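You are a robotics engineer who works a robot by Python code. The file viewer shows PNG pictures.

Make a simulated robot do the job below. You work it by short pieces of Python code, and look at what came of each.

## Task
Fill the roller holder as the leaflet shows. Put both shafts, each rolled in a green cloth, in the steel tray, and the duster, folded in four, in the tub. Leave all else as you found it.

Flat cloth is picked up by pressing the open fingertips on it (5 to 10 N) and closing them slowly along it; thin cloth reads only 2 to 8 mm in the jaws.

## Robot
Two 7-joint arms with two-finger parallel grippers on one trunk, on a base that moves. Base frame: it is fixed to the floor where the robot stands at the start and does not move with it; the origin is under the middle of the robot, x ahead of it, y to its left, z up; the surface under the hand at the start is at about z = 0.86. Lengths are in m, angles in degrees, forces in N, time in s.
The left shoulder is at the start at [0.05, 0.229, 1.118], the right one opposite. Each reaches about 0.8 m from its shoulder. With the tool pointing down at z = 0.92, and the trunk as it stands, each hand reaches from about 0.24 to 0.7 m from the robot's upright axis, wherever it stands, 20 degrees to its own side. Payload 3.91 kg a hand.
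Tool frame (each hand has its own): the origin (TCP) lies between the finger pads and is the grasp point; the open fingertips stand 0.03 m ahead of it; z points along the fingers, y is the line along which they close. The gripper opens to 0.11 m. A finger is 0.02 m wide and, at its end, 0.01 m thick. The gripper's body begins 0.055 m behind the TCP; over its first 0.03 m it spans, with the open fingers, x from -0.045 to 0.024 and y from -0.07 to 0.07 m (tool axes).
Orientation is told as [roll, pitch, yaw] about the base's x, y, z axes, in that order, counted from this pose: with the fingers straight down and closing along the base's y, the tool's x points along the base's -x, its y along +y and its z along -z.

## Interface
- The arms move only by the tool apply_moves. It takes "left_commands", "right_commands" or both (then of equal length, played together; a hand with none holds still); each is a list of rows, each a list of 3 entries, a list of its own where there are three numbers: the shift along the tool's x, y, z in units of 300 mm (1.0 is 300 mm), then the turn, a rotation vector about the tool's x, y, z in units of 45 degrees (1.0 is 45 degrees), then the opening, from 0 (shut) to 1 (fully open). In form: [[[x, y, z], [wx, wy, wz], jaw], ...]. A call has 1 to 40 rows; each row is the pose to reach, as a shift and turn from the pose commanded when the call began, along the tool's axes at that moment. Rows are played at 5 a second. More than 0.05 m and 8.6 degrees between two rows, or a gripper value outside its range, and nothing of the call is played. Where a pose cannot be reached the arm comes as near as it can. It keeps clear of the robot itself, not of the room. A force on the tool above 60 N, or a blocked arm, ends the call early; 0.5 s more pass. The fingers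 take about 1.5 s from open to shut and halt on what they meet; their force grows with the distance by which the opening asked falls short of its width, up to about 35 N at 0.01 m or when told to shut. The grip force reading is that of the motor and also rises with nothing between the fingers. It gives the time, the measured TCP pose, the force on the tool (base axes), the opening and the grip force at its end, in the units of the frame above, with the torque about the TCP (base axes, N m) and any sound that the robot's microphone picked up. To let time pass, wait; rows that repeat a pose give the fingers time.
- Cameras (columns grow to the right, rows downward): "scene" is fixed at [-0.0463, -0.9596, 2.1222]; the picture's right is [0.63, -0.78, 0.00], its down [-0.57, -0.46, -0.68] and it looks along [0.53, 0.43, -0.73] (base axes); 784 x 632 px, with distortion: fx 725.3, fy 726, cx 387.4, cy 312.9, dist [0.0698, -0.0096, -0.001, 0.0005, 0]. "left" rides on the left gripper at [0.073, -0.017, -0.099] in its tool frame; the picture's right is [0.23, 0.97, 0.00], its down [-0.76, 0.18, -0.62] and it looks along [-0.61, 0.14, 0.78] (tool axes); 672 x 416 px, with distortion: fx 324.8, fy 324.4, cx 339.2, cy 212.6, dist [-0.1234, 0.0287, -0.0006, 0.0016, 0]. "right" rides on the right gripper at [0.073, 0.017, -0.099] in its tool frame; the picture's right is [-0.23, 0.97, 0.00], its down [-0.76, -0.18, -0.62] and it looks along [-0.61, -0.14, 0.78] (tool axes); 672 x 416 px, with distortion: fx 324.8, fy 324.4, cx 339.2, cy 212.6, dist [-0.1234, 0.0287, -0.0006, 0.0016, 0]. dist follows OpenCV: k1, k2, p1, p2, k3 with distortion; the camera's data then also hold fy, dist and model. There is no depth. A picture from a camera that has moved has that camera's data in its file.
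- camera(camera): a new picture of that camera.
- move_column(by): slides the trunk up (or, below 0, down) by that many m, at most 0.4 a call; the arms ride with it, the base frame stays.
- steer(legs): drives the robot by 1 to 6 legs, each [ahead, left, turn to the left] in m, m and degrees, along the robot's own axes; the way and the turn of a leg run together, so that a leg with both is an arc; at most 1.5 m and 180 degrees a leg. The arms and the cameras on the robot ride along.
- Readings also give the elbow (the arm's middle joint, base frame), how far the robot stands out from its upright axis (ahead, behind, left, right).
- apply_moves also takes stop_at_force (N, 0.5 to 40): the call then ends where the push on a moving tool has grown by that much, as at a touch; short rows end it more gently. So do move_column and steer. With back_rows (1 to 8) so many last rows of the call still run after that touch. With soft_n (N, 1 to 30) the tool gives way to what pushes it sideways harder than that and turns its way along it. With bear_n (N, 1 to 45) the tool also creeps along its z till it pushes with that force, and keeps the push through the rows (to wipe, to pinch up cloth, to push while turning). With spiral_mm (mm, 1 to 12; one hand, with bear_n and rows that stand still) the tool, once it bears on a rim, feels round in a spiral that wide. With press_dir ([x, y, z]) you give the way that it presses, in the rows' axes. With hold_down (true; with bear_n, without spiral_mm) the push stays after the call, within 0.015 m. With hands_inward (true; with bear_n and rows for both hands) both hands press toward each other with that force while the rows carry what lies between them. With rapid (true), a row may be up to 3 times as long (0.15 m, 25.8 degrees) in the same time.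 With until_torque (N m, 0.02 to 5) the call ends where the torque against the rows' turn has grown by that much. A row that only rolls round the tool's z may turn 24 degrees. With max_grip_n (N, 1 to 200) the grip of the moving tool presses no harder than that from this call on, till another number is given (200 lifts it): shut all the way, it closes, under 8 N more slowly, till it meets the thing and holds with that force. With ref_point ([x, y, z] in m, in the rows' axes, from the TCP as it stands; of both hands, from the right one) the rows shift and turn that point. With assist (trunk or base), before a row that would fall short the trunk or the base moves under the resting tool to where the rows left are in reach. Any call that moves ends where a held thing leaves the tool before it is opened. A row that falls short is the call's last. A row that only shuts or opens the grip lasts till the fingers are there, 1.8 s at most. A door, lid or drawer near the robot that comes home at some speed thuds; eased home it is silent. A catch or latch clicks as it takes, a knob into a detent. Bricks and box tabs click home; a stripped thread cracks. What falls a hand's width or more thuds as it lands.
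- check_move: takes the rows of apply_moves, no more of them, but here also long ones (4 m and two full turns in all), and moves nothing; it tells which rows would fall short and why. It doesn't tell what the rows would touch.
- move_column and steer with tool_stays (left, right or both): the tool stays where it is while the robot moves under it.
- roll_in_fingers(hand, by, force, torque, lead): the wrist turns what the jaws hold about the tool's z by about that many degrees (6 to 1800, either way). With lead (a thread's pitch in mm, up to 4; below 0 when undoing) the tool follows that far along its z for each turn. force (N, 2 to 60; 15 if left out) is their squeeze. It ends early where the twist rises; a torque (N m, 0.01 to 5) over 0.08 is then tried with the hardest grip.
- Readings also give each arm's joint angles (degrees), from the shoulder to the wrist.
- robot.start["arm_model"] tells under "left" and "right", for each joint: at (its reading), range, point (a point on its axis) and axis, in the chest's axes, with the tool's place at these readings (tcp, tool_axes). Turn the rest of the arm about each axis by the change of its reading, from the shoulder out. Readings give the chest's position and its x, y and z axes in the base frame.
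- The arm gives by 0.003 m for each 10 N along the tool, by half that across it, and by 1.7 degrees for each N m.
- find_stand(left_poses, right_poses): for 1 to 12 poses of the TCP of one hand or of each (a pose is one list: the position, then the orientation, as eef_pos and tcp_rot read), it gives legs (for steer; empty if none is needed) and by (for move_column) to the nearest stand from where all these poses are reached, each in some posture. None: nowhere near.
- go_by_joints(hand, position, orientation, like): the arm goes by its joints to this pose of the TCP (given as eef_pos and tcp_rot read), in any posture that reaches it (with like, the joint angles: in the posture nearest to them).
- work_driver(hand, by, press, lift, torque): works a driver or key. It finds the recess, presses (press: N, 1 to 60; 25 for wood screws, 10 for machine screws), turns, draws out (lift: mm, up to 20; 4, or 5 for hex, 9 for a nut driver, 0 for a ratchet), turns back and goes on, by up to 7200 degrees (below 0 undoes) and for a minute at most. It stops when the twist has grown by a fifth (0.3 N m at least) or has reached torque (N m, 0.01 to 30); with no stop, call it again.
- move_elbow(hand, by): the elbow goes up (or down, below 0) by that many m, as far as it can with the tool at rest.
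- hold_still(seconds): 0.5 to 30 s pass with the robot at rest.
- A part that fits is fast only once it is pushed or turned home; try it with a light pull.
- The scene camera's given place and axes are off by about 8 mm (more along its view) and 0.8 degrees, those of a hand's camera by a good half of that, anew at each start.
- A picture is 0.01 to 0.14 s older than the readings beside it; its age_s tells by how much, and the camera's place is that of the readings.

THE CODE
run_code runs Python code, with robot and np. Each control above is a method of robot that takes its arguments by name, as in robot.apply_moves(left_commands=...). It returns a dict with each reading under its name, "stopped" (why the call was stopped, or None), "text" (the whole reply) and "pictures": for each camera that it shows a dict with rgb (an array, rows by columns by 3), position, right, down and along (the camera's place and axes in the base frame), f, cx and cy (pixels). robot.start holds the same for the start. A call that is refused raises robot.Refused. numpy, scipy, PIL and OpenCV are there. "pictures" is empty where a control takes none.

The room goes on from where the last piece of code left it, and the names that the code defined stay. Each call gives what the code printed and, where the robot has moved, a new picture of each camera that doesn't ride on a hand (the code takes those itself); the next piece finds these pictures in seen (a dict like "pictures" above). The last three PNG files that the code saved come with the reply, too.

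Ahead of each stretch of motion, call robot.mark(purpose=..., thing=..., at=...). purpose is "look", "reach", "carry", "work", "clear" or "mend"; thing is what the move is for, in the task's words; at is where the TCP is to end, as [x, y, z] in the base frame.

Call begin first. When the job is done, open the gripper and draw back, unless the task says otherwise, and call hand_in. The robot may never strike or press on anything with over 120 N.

Request:
begin()

```text
The code runs in /workdir/runs/start0.
t: 0.0
left_eef_pos: [0.4778, 0.0641, 1.0849]
left_tcp_rot: [0.4, -0.2, 0.0]
left_contact_force: [0.0, 0.0, 0.0]
left_ft_torque: [0.0, 0.0, 0.0]
left_opening: 0.11
left_gripper_force: 0.0
left_joint angles: [111.4, 20.5, -91.9, 82.7, -71.0, 98.3, -116.8]
left_elbow: [0.327, 0.319, 1.2261]
right_eef_pos: [0.3871, -0.2812, 1.0454]
right_tcp_rot: [0.4, 0.2, 0.4]
right_contact_force: [0.0, 0.0, 0.0]
right_ft_torque: [0.0, 0.0, 0.0]
right_opening: 0.11
right_gripper_force: 0.1
right_joint angles: [-23.1, 132.2, 28.2, 115.1, -54.6, 73.4, -141.7]
right_elbow: [0.151, -0.452, 1.31]
trunk travel left (down, up): [-0.338, 0.165]
robot x, y, heading: [0.0002, -0.0032, 0.1]
stands out: [0.52, 0.3, 0.38, 0.53]
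chest position: [0.0, 0.0001, 1.1185]
chest axes: [[1.0, 0.0, 0.0], [0.0, 1.0, 0.0], [0.0, 0.0, 1.0]]
at 0 s; pictures: scene
```

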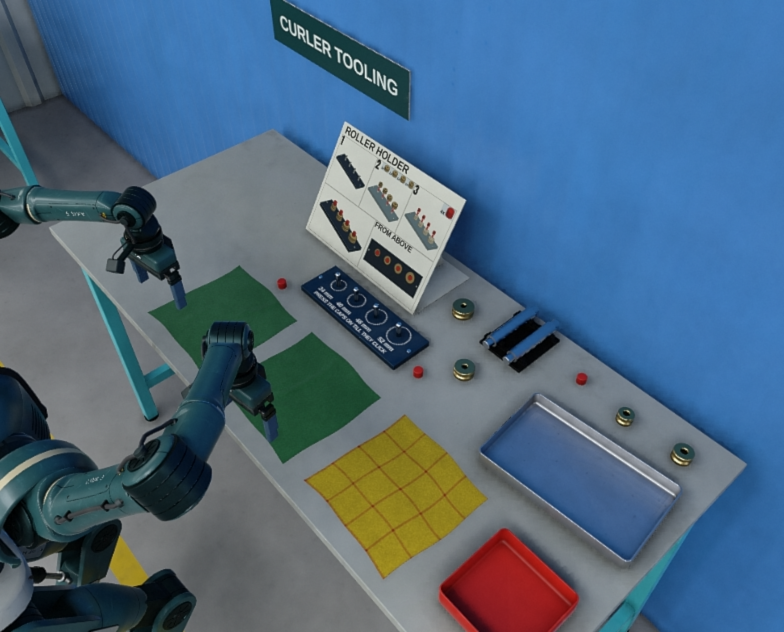

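```python
import numpy as np, cv2
from PIL import Image
print(robot.start.keys())
print(robot.start['text'])
print(robot.start['arm_model'])
P={}
for c in ['scene','left','right']:
    r=robot.camera(camera=c)
    P[c]=r['pictures'][c]
    print({k:v for k,v in P[c].items() if k!='rgb'})
Image.fromarray(P['left']['rgb']).resize((1344,832),Image.LANCZOS).save('l.png')
Image.fromarray(P['right']['rgb']).resize((1344,832),Image.LANCZOS).save('r.png')
Image.fromarray(P['scene']['rgb']).crop((270,100,500,390)).resize((1150,1450),Image.LANCZOS).save('s.png')
```

```text
dict_keys(['stopped', 'text', 't', 'left_eef_pos', 'left_tcp_rot', 'left_contact_force', 'left_ft_torque', 'left_opening', 'left_gripper_force', 'left_joint angles', 'left_elbow', 'right_eef_pos', 'right_tcp_rot', 'right_contact_force', 'right_ft_torque', 'right_opening', 'right_gripper_force', 'right_joint angles', 'right_elbow', 'trunk travel left (down, up)', 'robot x, y, heading', 'stands out', 'chest position', 'chest axes', 'pictures', 'arm_model'])
t: 0.0
left_eef_pos: [0.4778, 0.0641, 1.0849]
left_tcp_rot: [0.4, -0.2, 0.0]
left_contact_force: [0.0, 0.0, 0.0]
left_ft_torque: [0.0, 0.0, 0.0]
left_opening: 0.11
left_gripper_force: 0.0
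left_joint angles: [111.4, 20.5, -91.9, 82.7, -71.0, 98.3, -116.8]
left_elbow: [0.327, 0.319, 1.2261]
right_eef_pos: [0.3871, -0.2812, 1.0454]
right_tcp_rot: [0.4, 0.2, 0.4]
right_contact_force: [0.0, 0.0, 0.0]
right_ft_torque: [0.0, 0.0, 0.0]
right_opening: 0.11
right_gripper_force: 0.1
right_joint angles: [-23.1, 132.2, 28.2, 115.1, -54.6, 73.4, -141.7]
right_elbow: [0.151, -0.452, 1.31]
trunk travel left (down, up): [-0.338, 0.165]
robot x, y, heading: [0.0002, -0.0032, 0.1]
stands out: [0.52, 0.3, 0.38, 0.53]
chest position: [0.0, 0.0001, 1.1185]
chest axes: [[1.0, 0.0, 0.0], [0.0, 1.0, 0.0], [0.0, 0.0, 1.0]]
{'left': {'at': [111.42, 20.5, -91.87, 82.71, -71.04, 98.33, -116.84], 'range': [[-66.0, 170.0], [-23.0, 147.0], [-147.0, 147.0], [2.0, 144.0], [-164.0, 164.0], [-115.0, 115.0], [-172.0, 172.0]], 'point': [[0.05, 0.1646, 0.0], [0.05, 0.229, 0.0], [0.1311, 0.2616, 0.0318], [0.3271, 0.3188, 0.108], [0.3863, 0.2433, 0.128], [0.4772, 0.0629, 0.1565], [0.4774, 0.0633, 0.1015]], 'axis': [[0.0, -1.0, 0.0], [-0.3652, 0.0, 0.9309], [-0.872, -0.3502, -0.342], [0.3543, 0.0306, -0.9346], [-0.4457, 0.8842, -0.14], [0.8926, 0.4508, 0.0056], [-0.0028, -0.0068, 1.0]], 'slides': [False, False, False, False, False, False, False], 'tcp': [0.4778, 0.0642, -0.0335], 'tool_axes': [[-1.0, 0.0008, -0.0028], [0.0008, 1.0, 0.0068], [0.0028, 0.0068, -1.0]]}, 'right': {'at': [-23.14, 132.23, 28.2, 115.09, -54.57, 73.35, -141.65], 'range': [[-66.0, 170.0], [-23.0, 147.0], [-147.0, 147.0], [2.0, 144.0], [-164.0, 164.0], [-115.0, 115.0], [-172.0, 172.0]], 'point': [[0.05, -0.1646, 0.0], [0.05, -0.229, 0.0], [0.0746, -0.2979, 0.0575], [0.1508, -0.4522, 0.1911], [0.2353, -0.4052, 0.1748], [0.3876, -0.2824, 0.1168], [0.3874, -0.282, 0.0618]], 'axis': [[0.0, -1.0, 0.0], [-0.9196, 0.0, 0.3929], [0.2641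, -0.7405, 0.618], [-0.1781, 0.5923, 0.7858], [0.7465, 0.6016, -0.2842], [-0.6256, 0.7801, 0.0078], [-0.0031, 0.0076, -1.0]], 'slides': [False, False, False, False, False, False, False], 'tcp': [0.387, -0.281, -0.0732], 'tool_axes': [[-1.0, -0.0067, 0.003], [-0.0067, 0.9999, 0.0076], [-0.0031, 0.0076, -1.0]]}}
{'position': array([-0.0463, -0.9596,  2.1222]), 'right': array([ 0.6263, -0.7796,  0.    ]), 'down': array([-0.5704, -0.4583, -0.6816]), 'along': array([ 0.5313,  0.4269, -0.7317]), 'f': 725.3, 'cx': 387.4, 'cy': 312.9, 'fy': 726.0, 'dist': array([ 0.0698, -0.0096, -0.001 ,  0.0005,  0.    ]), 'model': 'radial', 'age_s': 0.045}
{'position': array([0.4047, 0.0464, 1.1826]), 'right': array([-0.2269,  0.9739,  0.0059]), 'down': array([0.7596, 0.1731, 0.6269]), 'along': array([ 0.6096,  0.1468, -0.779 ]), 'f': 324.8, 'cx': 339.2, 'cy': 212.6, 'fy': 324.4, 'dist': array([-0.1234,  0.0287, -0.0006,  0.0016,  0.    ]), 'model': 'radial', 'age_s': 0.021}
{'position': array([ 0.3136, -0.2661,  1.1447]), 'right': array([0.2202, 0.9754, 0.007 ]), 'down': array([ 0.7645, -0.177 ,  0.6199]), 'along': array([ 0.6059, -0.1312, -0.7846]), 'f': 324.8, 'cx': 339.2, 'cy': 212.6, 'fy': 324.4, 'dist': array([-0.1234,  0.0287, -0.0006,  0.0016,  0.    ]), 'model': 'radial', 'age_s': 0.026}
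at 0 s; pictures: l.png, r.png, s.png
```

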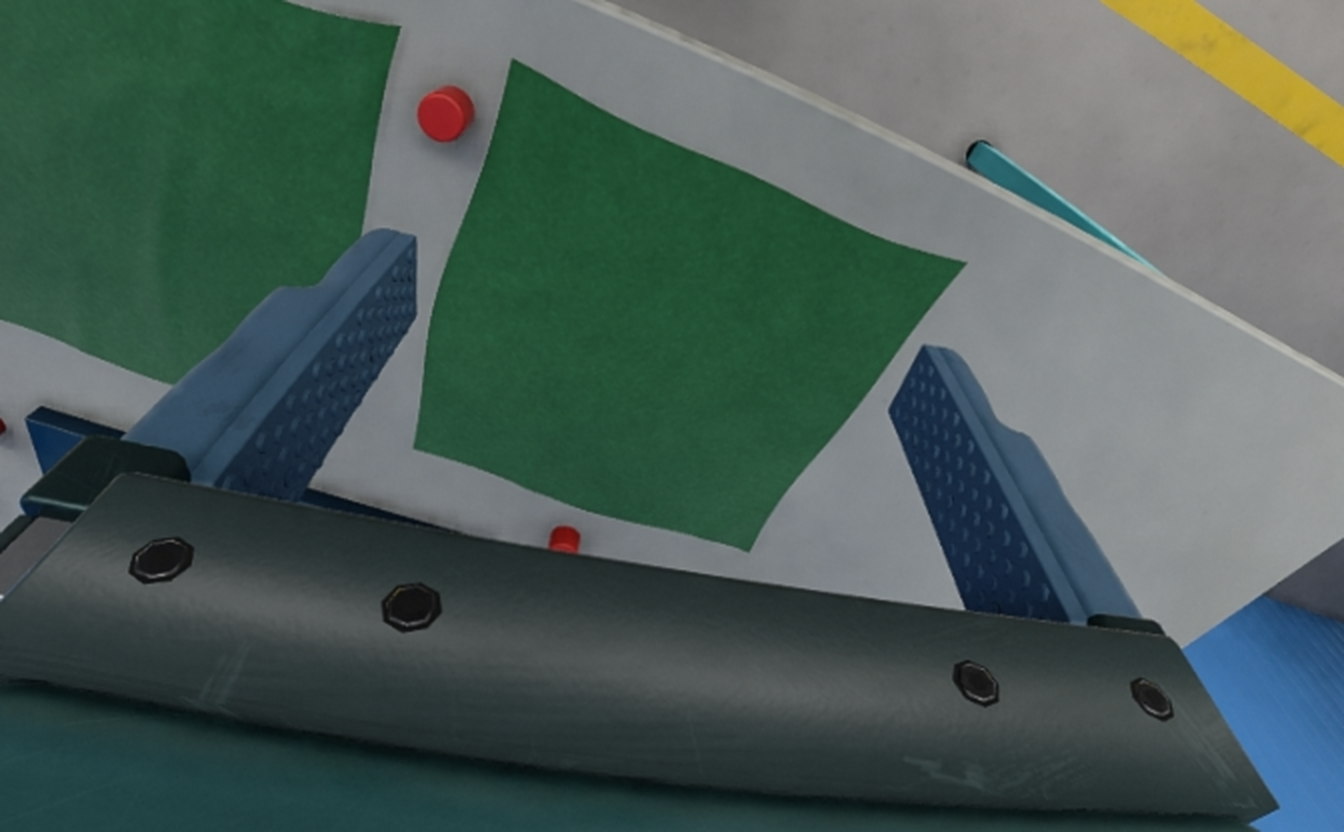

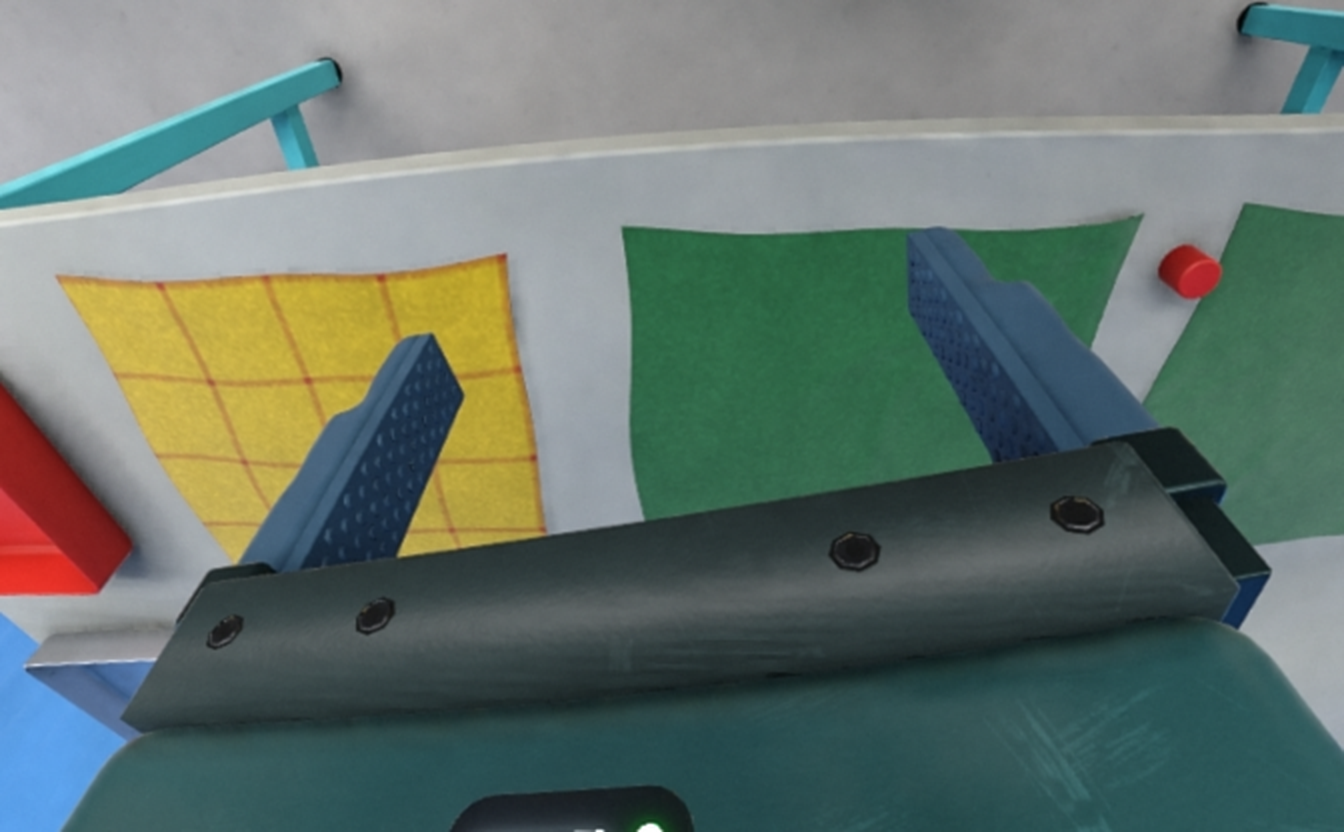

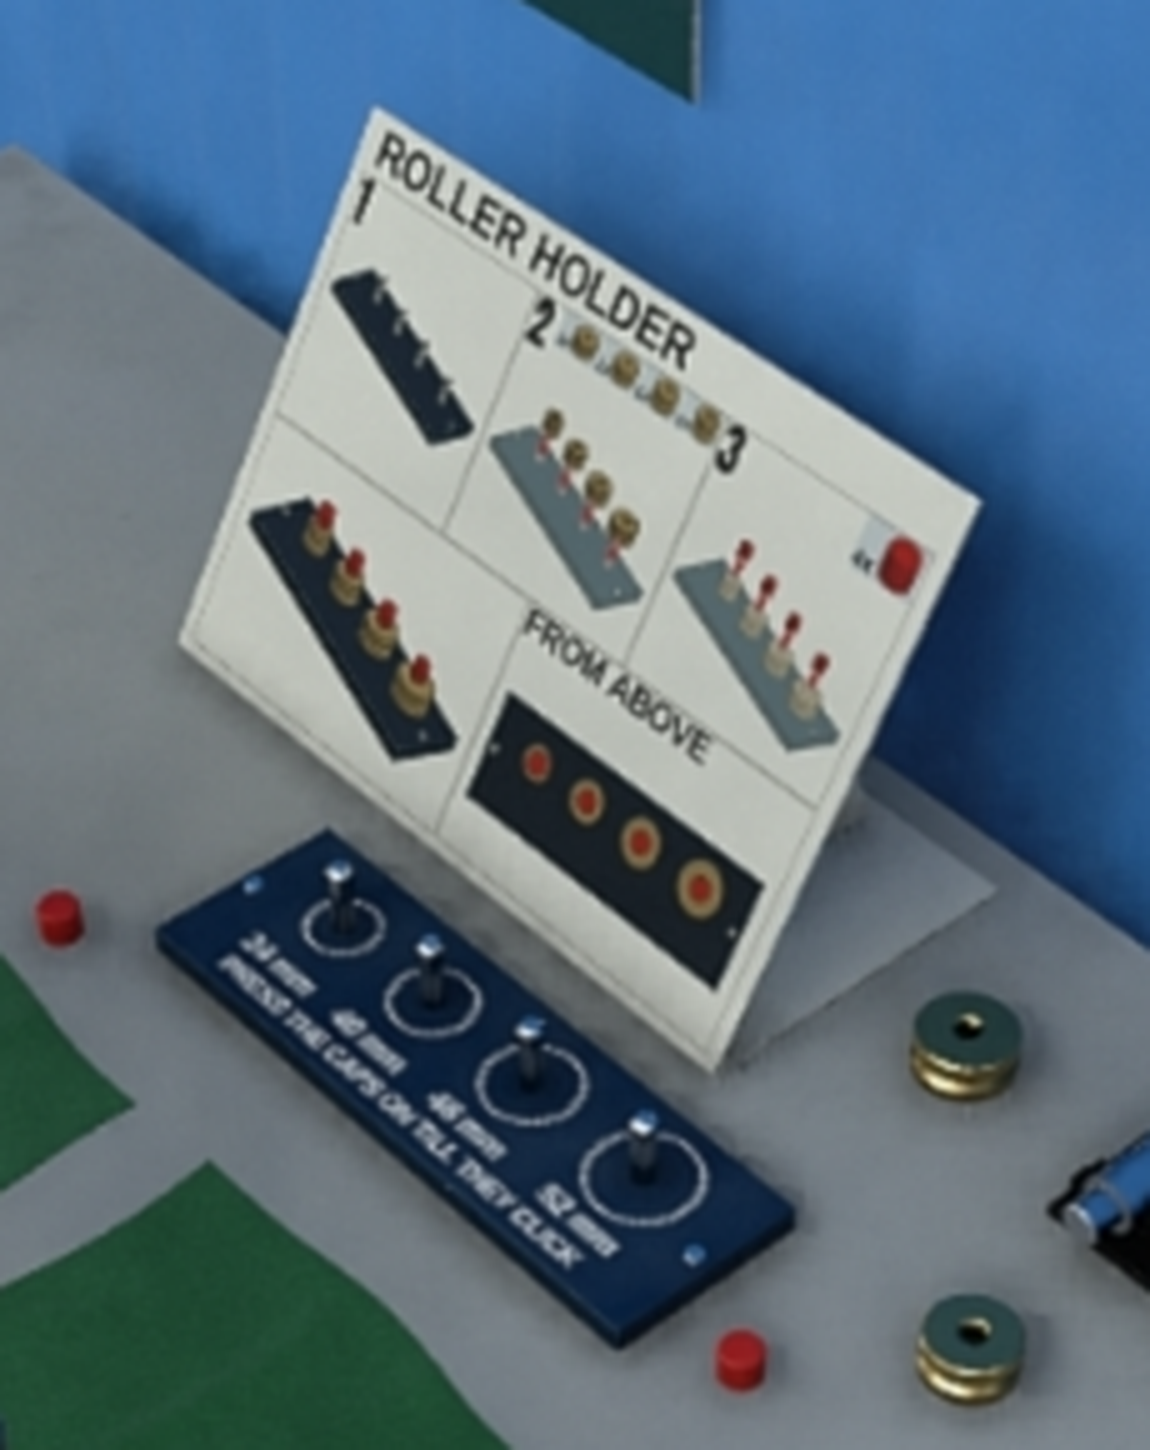

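```python
from scipy.spatial.transform import Rotation as Rot
def Kof(p): return np.array([[p['f'],0,p['cx']],[0,p.get('fy',p['f']),p['cy']],[0,0,1.]])
def Rof(p):
    M=np.array([p['right'],p['down'],p['along']]).T
    U,_,Vt=np.linalg.svd(M); return U@Vt
def ray(p,u,v):
    x=cv2.undistortPointsIter(np.array([[[u,v]]],float),Kof(p),np.array(p['dist'],float),None,None,(cv2.TERM_CRITERIA_COUNT|cv2.TERM_CRITERIA_EPS,100,1e-9))[0,0]
    d=Rof(p)@np.array([x[0],x[1],1.]); return d/np.linalg.norm(d)
def onz(p,u,v,z):
    d=ray(p,u,v); o=np.array(p['position']); return o+d*(z-o[2])/d[2]
def proj(p,X):
    X=np.atleast_2d(np.array(X,float)); Xc=(X-np.array(p['position']))@Rof(p)
    uv,_=cv2.projectPoints(Xc,np.zeros(3),np.zeros(3),Kof(p),np.array(p['dist'],float)); return uv[:,0,:]
def tri(obs):
    A=np.zeros((3,3));b=np.zeros(3)
    for p,u,v in obs:
        d=ray(p,u,v);M=np.eye(3)-np.outer(d,d);A+=M;b+=M@np.array(p['position'])
    X=np.linalg.solve(A,b)
    return X,[np.round(proj(p,X)[0]-[u,v],1) for p,u,v in obs]
def ortho(p,z,x0,x1,y0,y1,s=0.001):
    # top view: up = +x, left = +y
    xs=np.arange(x1,x0,-s); ys=np.arange(y1,y0,-s)
    X,Y=np.meshgrid(xs,ys,indexing='ij')
    pts=np.stack([X.ravel(),Y.ravel(),np.full(X.size,z)],1)
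    Xc=(pts-np.array(p['position']))@Rof(p)
    x=Xc[:,0]/Xc[:,2];y=Xc[:,1]/Xc[:,2];k1,k2,p1,p2,k3=p['dist'];r2=x*x+y*y
    f=1+k1*r2+k2*r2*r2
    u=(x*f+2*p1*x*y+p2*(r2+2*x*x))*p['f']+p['cx'];v=(y*f+p1*(r2+2*y*y)+2*p2*x*y)*p['fy']+p['cy']
    bad=(Xc[:,2]<0.01)|(r2>3); u[bad]=-100
    return cv2.remap(np.ascontiguousarray(p['rgb']),u.reshape(X.shape).astype('f4'),v.reshape(X.shape).astype('f4'),cv2.INTER_CUBIC)
def grid(im,x0,x1,y0,y1,s,step=0.05):
    im=im.copy(); ov=im.copy()
    for x in np.arange(np.ceil(x0/step)*step,x1,step):
        r=int(round((x1-x)/s)); cv2.line(ov,(0,r),(im.shape[1],r),(255,255,255),1)
    for y in np.arange(np.ceil(y0/step)*step,y1,step):
        c=int(round((y1-y)/s)); cv2.line(ov,(c,0),(c,im.shape[0]),(255,255,255),1)
    im=cv2.addWeighted(im,0.75,ov,0.25,0)
    for x in np.arange(np.ceil(x0/step)*step,x1,step):
        r=int(round((x1-x)/s)); cv2.putText(im,'%.3g'%round(x,4),(2,r-2),0,0.4,(255,255,0),1)
    for y in np.arange(np.ceil(y0/step)*step,y1,step):
        c=int(round((y1-y)/s)); cv2.putText(im,'%.3g'%round(y,4),(c+2,12),0,0.4,(255,255,0),1)
    return im
def top(p,z,x0,x1,y0,y1,s,name,step=0.05):
    Image.fromarray(grid(ortho(p,z,x0,x1,y0,y1,s),x0,x1,y0,y1,s,step)).save(name)
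def crop(p,box,k,name):
    im=Image.fromarray(p['rgb']).crop(box); im.resize((int(im.width*k),int(im.height*k)),Image.BICUBIC).save(name)
S0=P['scene']
# average several scene pictures for less grain
acc=[robot.camera(camera='scene')['pictures']['scene']['rgb'].astype(float) for i in range(8)]
S0=dict(S0); S0['rgb']=np.clip(np.mean(acc,0),0,255).astype('u1')
top(S0,0.86,0.2,1.05,-1.1,0.55,0.001,'t.png')
crop(S0,(440,280,720,490),5,'a.png')
```

```text
at 0 s; pictures: t.png, a.png
```

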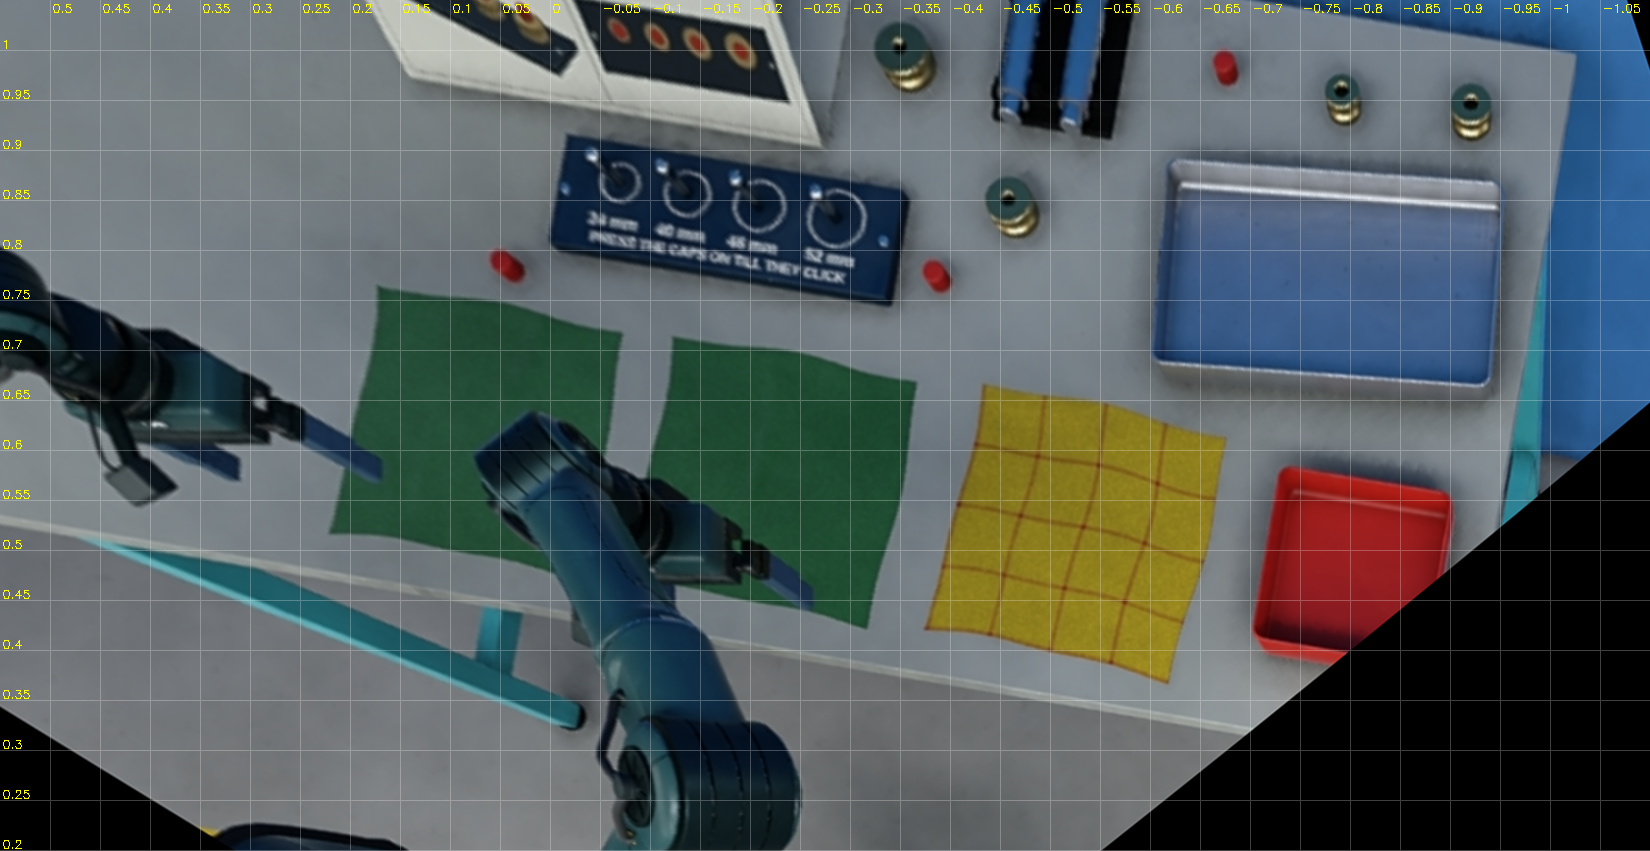

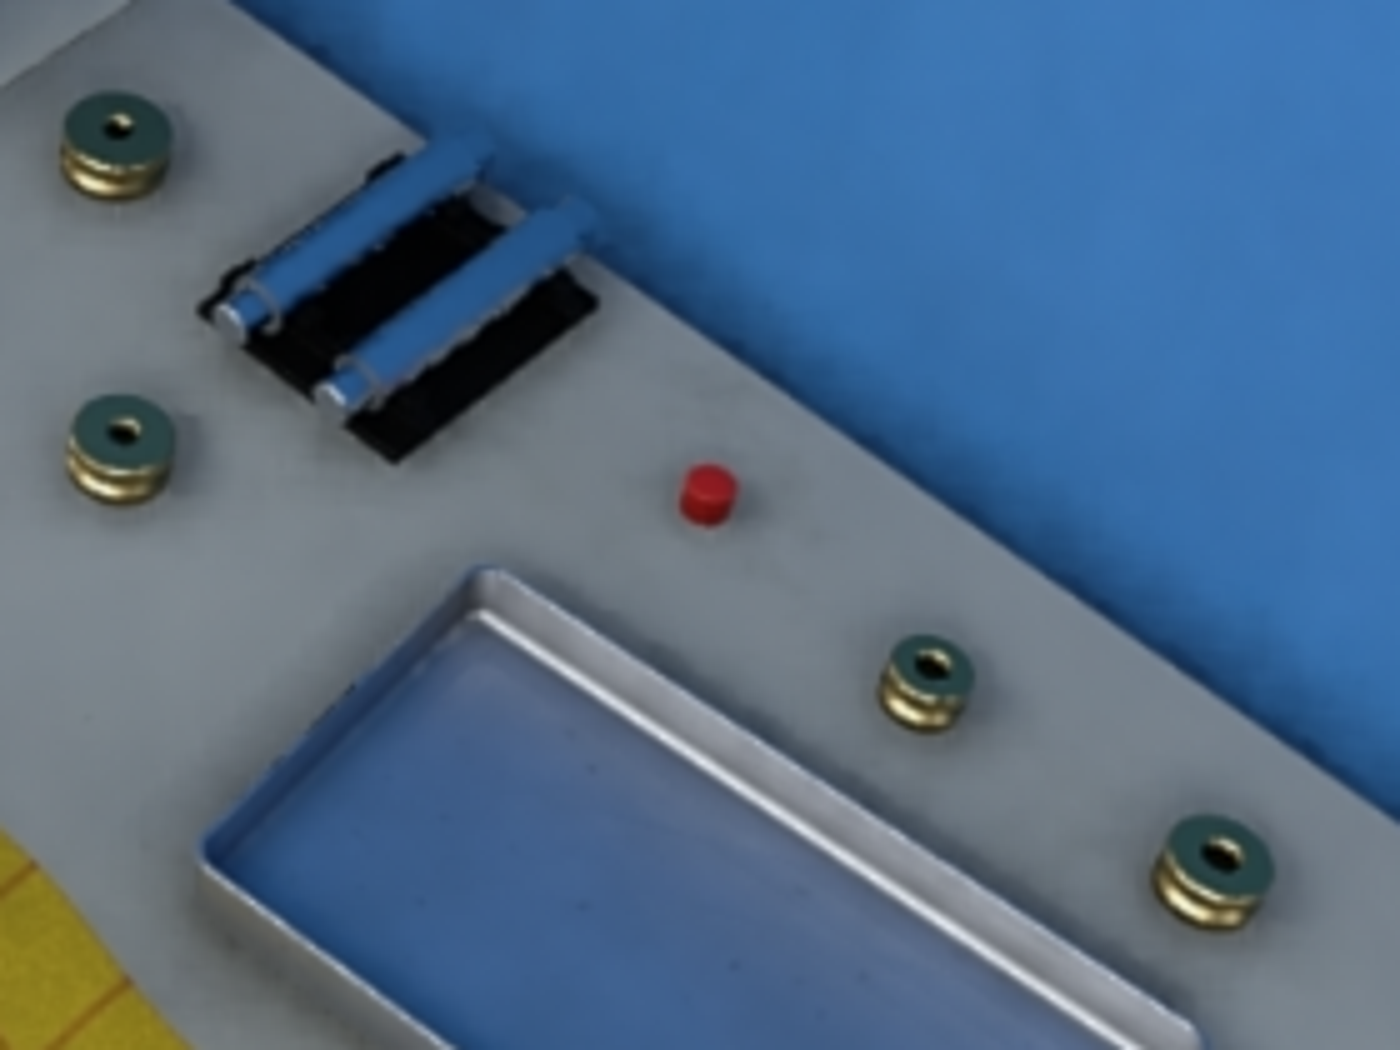

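```python
top(S0,0.86,0.7,1.2,-1.05,-0.25,0.0005,'t.png')
top(P['left'],0.86,0.3,0.95,-0.5,0.4,0.001,'tl.png')
top(P['right'],0.86,0.25,0.9,-0.9,0.1,0.001,'tr.png')
```

```text
at 0 s; pictures: t.png, tl.png, tr.png
```

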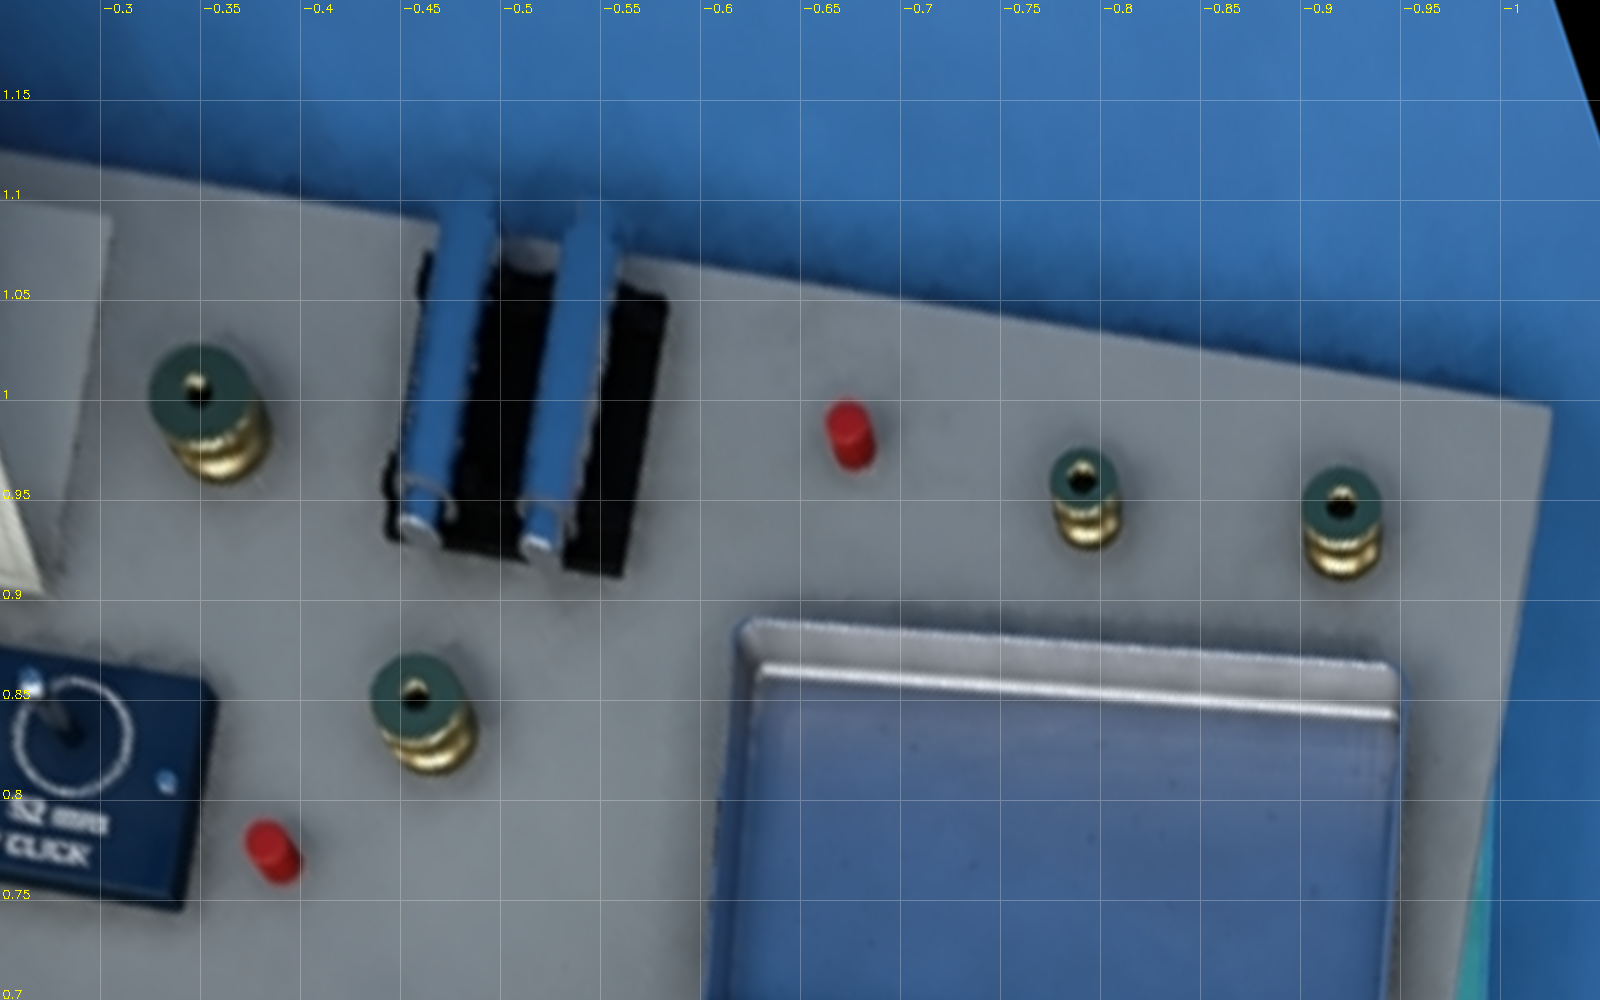

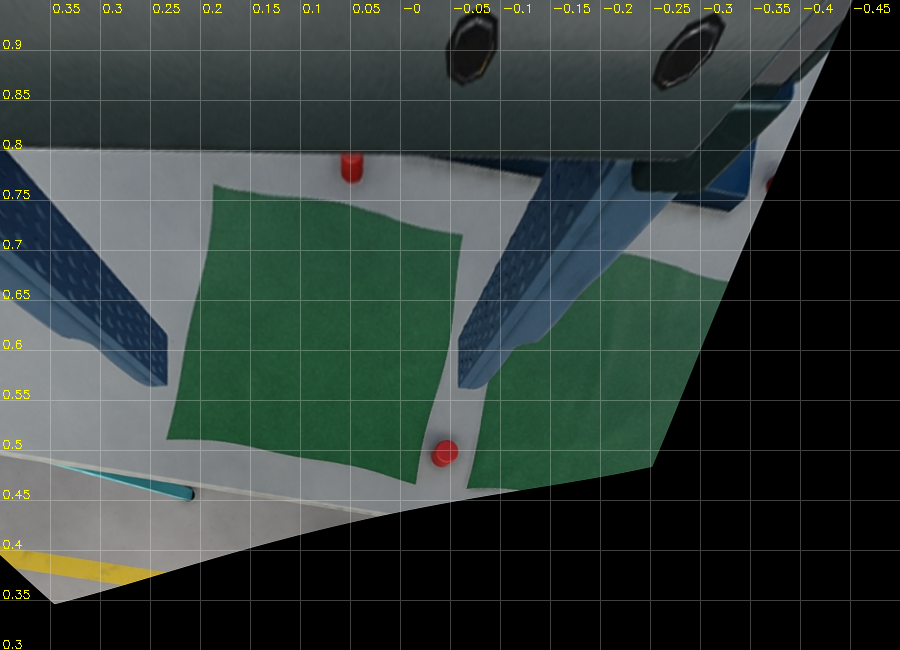

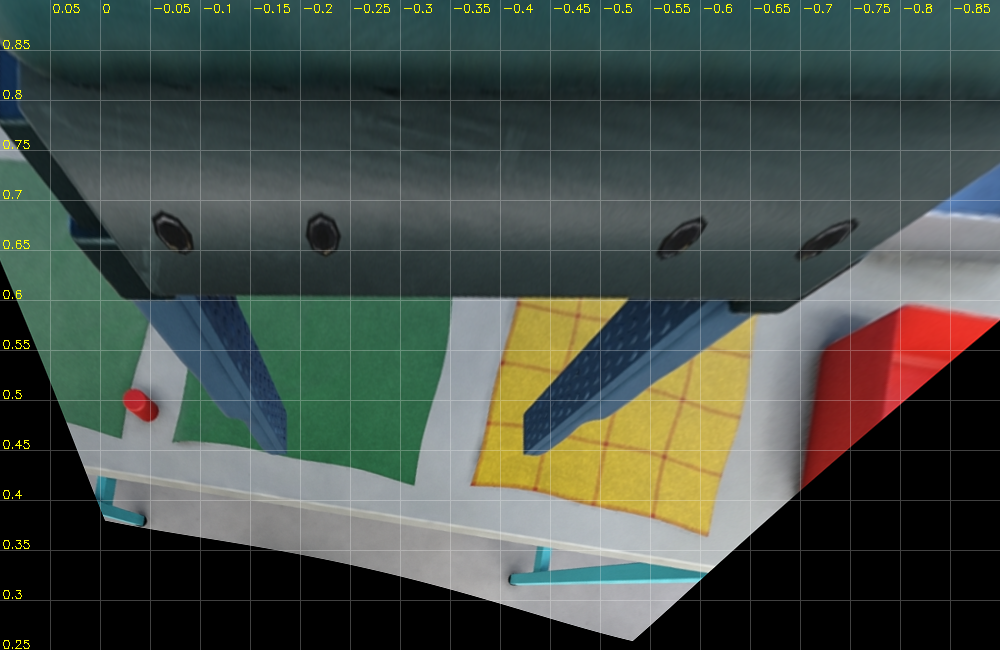

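```python
crop(S0,(0,330,300,632),4,'a.png')
top(S0,0.86,-0.1,0.6,-0.5,0.6,0.001,'t.png')
for pose in ([0.98,-0.36,0.89,0,0,-10],[0.98,-0.36,0.89,0,-30,-10],[0.98,-0.36,0.89,0,-45,-10],[0.93,-0.92,0.89,0,-30,-10]):
    r=robot.find_stand(right_poses=[pose]); print(pose,r['text'])
```

```text
[0.98, -0.36, 0.89, 0, 0, -10] legs: [[0.225, -0.225, 0.0], [0.0, 0.0, 90.0]]
by: -0.2
[0.98, -0.36, 0.89, 0, -30, -10] legs: [[0.225, 0.0, 0.0], [0.0, 0.0, 30.0]]
by: 0.0
[0.98, -0.36, 0.89, 0, -45, -10] legs: [[0.225, 0.0, 0.0], [0.0, 0.0, 30.0]]
by: -0.1
[0.93, -0.92, 0.89, 0, -30, -10] legs: [[0.225, -1.2, 0.0], [0.0, 0.0, 90.0]]
by: 0.0
at 0 s; pictures: scene, a.png, t.png
```

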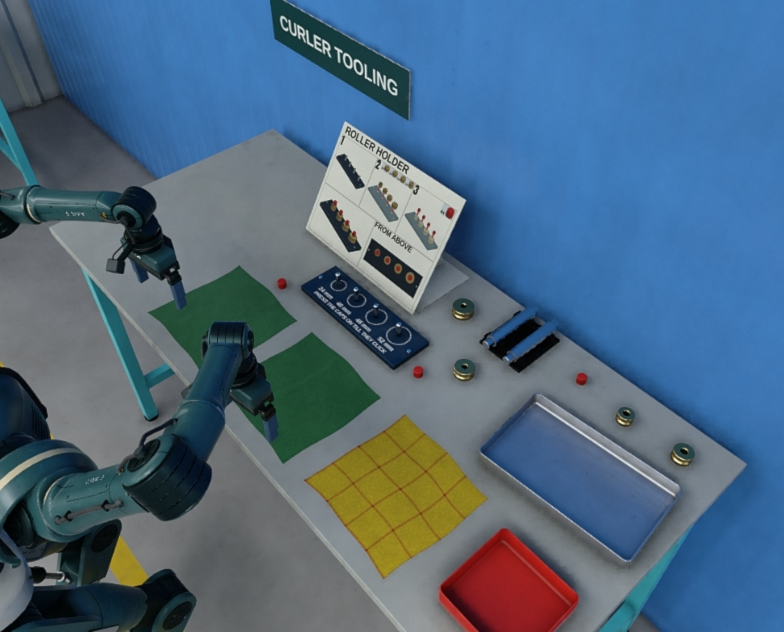

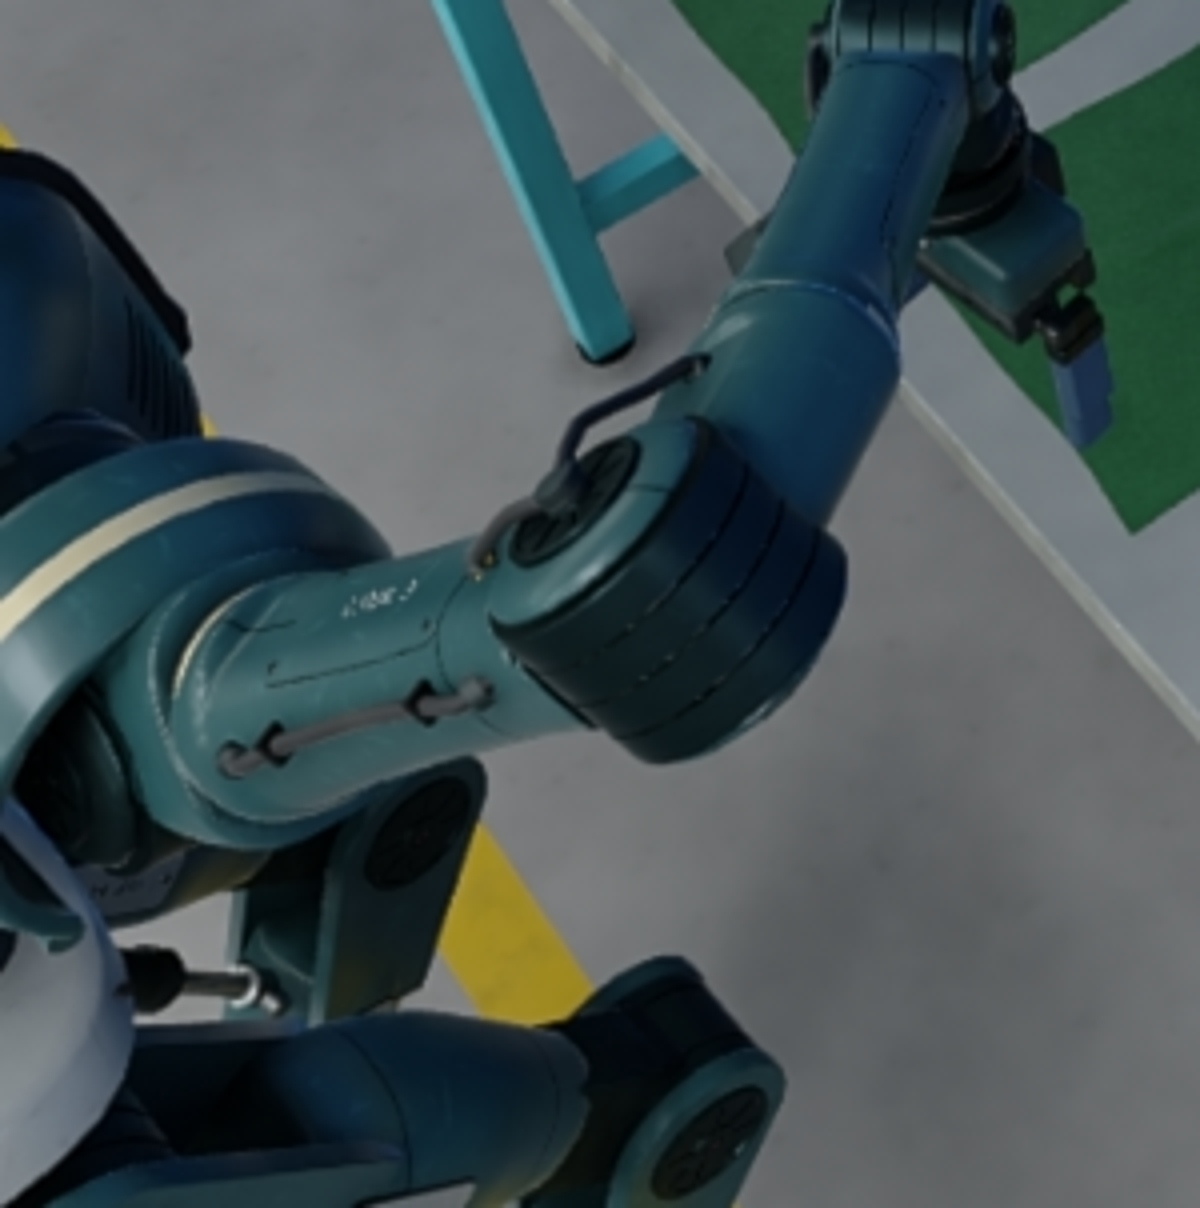

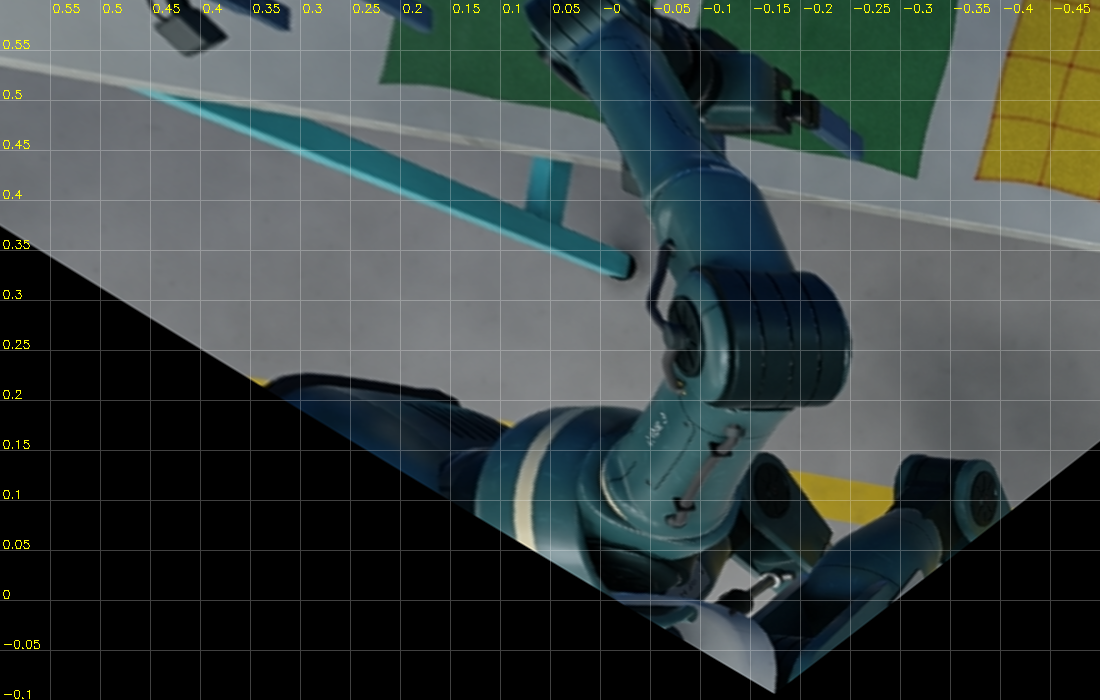

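```python
from scipy.spatial.transform import Slerp
R0=np.diag([-1.,1,-1])
def RofRPY(rpy): return Rot.from_euler('xyz',rpy,degrees=True).as_matrix()@R0
def RPY(R): return Rot.from_matrix(R@R0.T).as_euler('xyz',degrees=True)
def Rz(a): return Rot.from_euler('z',a,degrees=True).as_matrix()
def Ry(a): return Rot.from_euler('y',a,degrees=True).as_matrix()
def Rx(a): return Rot.from_euler('x',a,degrees=True).as_matrix()
def ori(az,tilt=0,flip=True):
    # fingers lean by tilt toward azimuth az; flip: camera on the far (upper) side
    return Rz(az)@Ry(-tilt)@(Rz(180) if flip else np.eye(3))@R0
ST={'r':robot.start}
def upd(r):
    if 'left_eef_pos' in r: ST['r']=r
    return r
def cur(h):
    r=ST['r']; return np.array(r[h+'_eef_pos'],float),RofRPY(r[h+'_tcp_rot'])
def row(h,p,R,jaw,base=None):
    p0,Rc=base or cur(h)
    return [list(map(float,Rc.T@(np.array(p)-p0)/0.3)),list(map(float,Rot.from_matrix(Rc.T@R).as_rotvec(degrees=True)/45)),float(np.clip(jaw,0,1))]
for z in (0.86,):
  for x in (0.2,0.15,0.12,0.09,0.06):
    R=ori(150,30,flip=False)
    R=Rz(30)@Ry(30)@R0
    r=robot.check_move(right_commands=[row('right',[0.3,-0.1,0.95],Rz(30)@R0,0),row('right',[x,-0.02,z],R,0)])
    print(x,z,r['text'])
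print(r.keys())
```

```text
0.2 0.86 right hand would fall short: row 2 (row 2: joint 1, 2 at its end (1 is at the shoulder); short by 0.15 m and 29.0 degrees; another posture of the arm reaches the last pose; with assist the robot looks for a place from which the rows are in reach)
0.15 0.86 right hand would fall short: row 2 (row 2: joint 1, 2 at its end (1 is at the shoulder); short by 0.184 m and 29.0 degrees; no clear posture reaches the last pose from here; it does with the base -0.071 m ahead and 0.071 to the left; it does with the tool turned by [5.0, 28.0, -11.0] degrees about the base axes; with assist the robot looks for a place from which the rows are in reach)
0.12 0.86 right hand would fall short: row 2 (row 2: joint 1, 2 at its end (1 is at the shoulder); short by 0.206 m and 29.0 degrees; no clear posture reaches the last pose from here; it does with the base -0.071 m ahead and 0.071 to the left; with assist the robot looks for a place from which the rows are in reach)
0.09 0.86 right hand would fall short: row 2 (row 2: joint 1, 2 at its end (1 is at the shoulder); short by 0.23 m and 29.0 degrees; no clear posture reaches the last pose from here; it does with the base -0.1 m ahead and 0.0 to the left; with assist the robot looks for a place from which the rows are in reach)
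0.06 0.86 right hand would fall short: row 2 (row 2: joint 1, 2 at its end (1 is at the shoulder); short by 0.255 m and 29.0 degrees; no clear posture reaches the last pose from here; it does with the base -0.1 m ahead and 0.0 to the left and the trunk moved by 0.15; with assist the robot looks for a place from which the rows are in reach)
dict_keys(['stopped', 'text', 'right hand would fall short', 'pictures'])
at 0 s; pictures: scene
```

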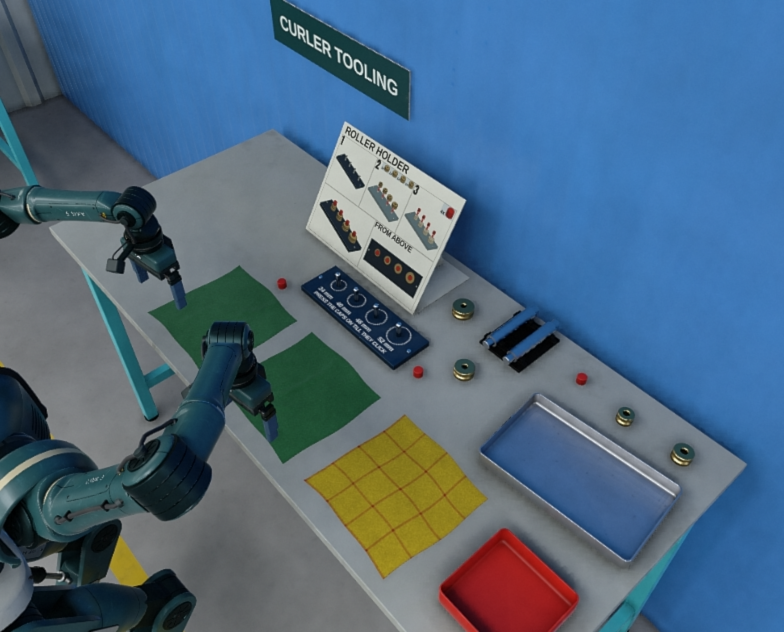

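```python
def reach_ok(h,p,R):
    r=robot.check_move(**{h+'_commands':[row(h,p,R,0)]})
    t=r['text']; return ('no clear posture' not in t and 'nor' not in t.split('short by')[-1][:0]), t
import time
t0=time.time()
for z in (0.85,):
  for az in (0,-30,-60,-90):
    out=[]
    for rad in (0.26,0.22,0.2,0.18,0.16,0.14,0.12):
        p=[rad*np.cos(np.radians(az)),rad*np.sin(np.radians(az)),z]
        ok=False
        for tilt in (45,):
            R=ori(az+180,tilt,flip=True)
            o,t=reach_ok('right',p,R); ok|=o
        out.append((rad,ok))
        if not ok: print(t); break
    print(z,az,out,time.time()-t0)
```

```text
right hand would fall short: row 1 (row 1: joint 1, 2 at its end (1 is at the shoulder); short by 0.168 m and 17.0 degrees; no clear posture reaches the last pose from here; it does with the base -0.071 m ahead and 0.071 to the left; with assist the robot looks for a place from which the rows are in reach)
0.85 0 [(0.26, True), (0.22, True), (0.2, True), (0.18, True), (0.16, True), (0.14, True), (0.12, False)] 0.8590171337127686
right hand would fall short: row 1 (row 1: joint 1, 2 at its end (1 is at the shoulder); short by 0.041 m and 6.0 degrees; no clear posture reaches the last pose from here; it does with the base 0.0 m ahead and 0.1 to the left; with assist the robot looks for a place from which the rows are in reach)
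0.85 -30 [(0.26, True), (0.22, True), (0.2, True), (0.18, True), (0.16, False)] 1.4734997749328613
right hand would fall short: row 1 (row 1: joint 4 at its end (1 is at the shoulder); short by 0.155 m and 31.0 degrees; no clear posture reaches the last pose from here; it does with the base -0.071 m ahead and 0.071 to the left; with assist the robot looks for a place from which the rows are in reach)
0.85 -60 [(0.26, True), (0.22, True), (0.2, True), (0.18, False)] 1.952650547027588
right hand would fall short: row 1 (row 1: joint 4 at its end (1 is at the shoulder); short by 0.27 m and 59.0 degrees; no clear posture reaches the last pose from here; it does with the base 0.071 m ahead and 0.071 to the left; with assist the robot looks for a place from which the rows are in reach)
0.85 -90 [(0.26, True), (0.22, True), (0.2, True), (0.18, False)] 2.4876718521118164
at 0 s; pictures: scene
```

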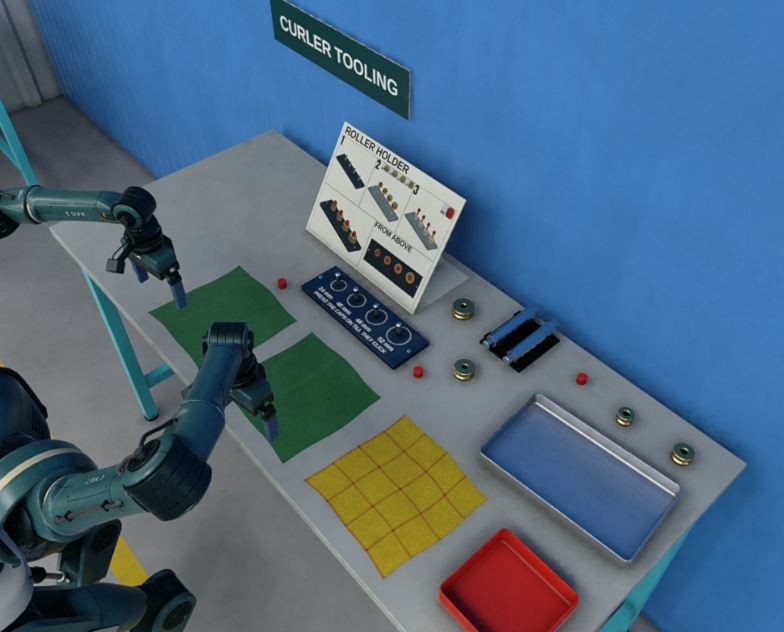

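```python
AM=robot.start['arm_model']
def fk(h,q,full=False):
    m=AM[h]; R=np.eye(3); t=np.zeros(3); pts=[];axs=[]
    for i in range(7):
        a=np.array(m['axis'][i]);a=a/np.linalg.norm(a);c=np.array(m['point'][i])
        pts.append(R@c+t);axs.append(R@a)
        Ri=Rot.from_rotvec(a*np.radians(q[i]-m['at'][i])).as_matrix()
        t=t+R@(c-Ri@c);R=R@Ri
    T=np.array(m['tool_axes']).T;U,_,Vt=np.linalg.svd(T);T=U@Vt
    p=R@np.array(m['tcp'])+t
    return (p,R@T,np.array(pts),np.array(axs)) if full else (p,R@T)
def ik(h,p,R,q0,it=60):
    q=np.array(q0,float);rg=np.array(AM[h]['range'])
    for k in range(it):
        pp,RR,pts,axs=fk(h,q,True)
        e=np.r_[p-pp,0.3*Rot.from_matrix(R@RR.T).as_rotvec()]
        if np.linalg.norm(e)<2e-4: break
        J=np.vstack([np.cross(axs,pp-pts).T,0.3*axs.T])
        dq=J.T@np.linalg.solve(J@J.T+1e-4*np.eye(6),e)
        dq=np.degrees(dq); dq*=min(1,15/max(1e-9,np.abs(dq).max()))
        q=np.clip(q+dq,rg[:,0]+1,rg[:,1]-1)
    return q,np.linalg.norm(e),pts
# table frame
e1=onz(S0,50.5,229,0.86);e2=onz(S0,398,630,0.86);b1=onz(S0,273,130,0.86);b2=onz(S0,746,464,0.86)
print(e1,e2,b1,b2,np.degrees(np.arctan2(-(e1-e2)[0],(e1-e2)[1])),np.degrees(np.arctan2(-(b1-b2)[0],(b1-b2)[1])))
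TA=-9.6
def W(u,v,z=0.86): return Rz(TA)@np.array([u,v,z])
def UV(p): return Rz(-TA)@np.array(p)
print(UV(e1),UV(e2),UV(b1),UV(b2))
for z in (0.80,0.76):
  for az in (0,-30,-60,-90):
    out=[]
    for rad in (0.28,0.26,0.24,0.22,0.2,0.18,0.16,0.14,0.12):
        p=[rad*np.cos(np.radians(az)),rad*np.sin(np.radians(az)),z]
        o,t=reach_ok('right',p,ori(az+180,45))
        if not o: break
        out.append(rad)
    print(z,az,out[-1:] )
```

```text
[0.55067804 0.6530196  0.86      ] [ 0.31535731 -0.6916748   0.86      ] [1.24908751 0.53349606 0.86      ] [ 0.99477247 -1.02495229  0.86      ] -9.92621274816309 -9.268107325352139
[0.4340631  0.73571062 0.86      ] [ 0.4262908  -0.62939687  0.86      ] [1.14262486 0.73433376 0.86      ] [ 1.15177172 -0.84470194  0.86      ]
0.8 0 [0.14]
0.8 -30 [0.18]
0.8 -60 [0.2]
0.8 -90 [0.2]
0.76 0 [0.14]
0.76 -30 [0.18]
0.76 -60 [0.2]
0.76 -90 [0.2]
at 0 s; pictures: scene
```

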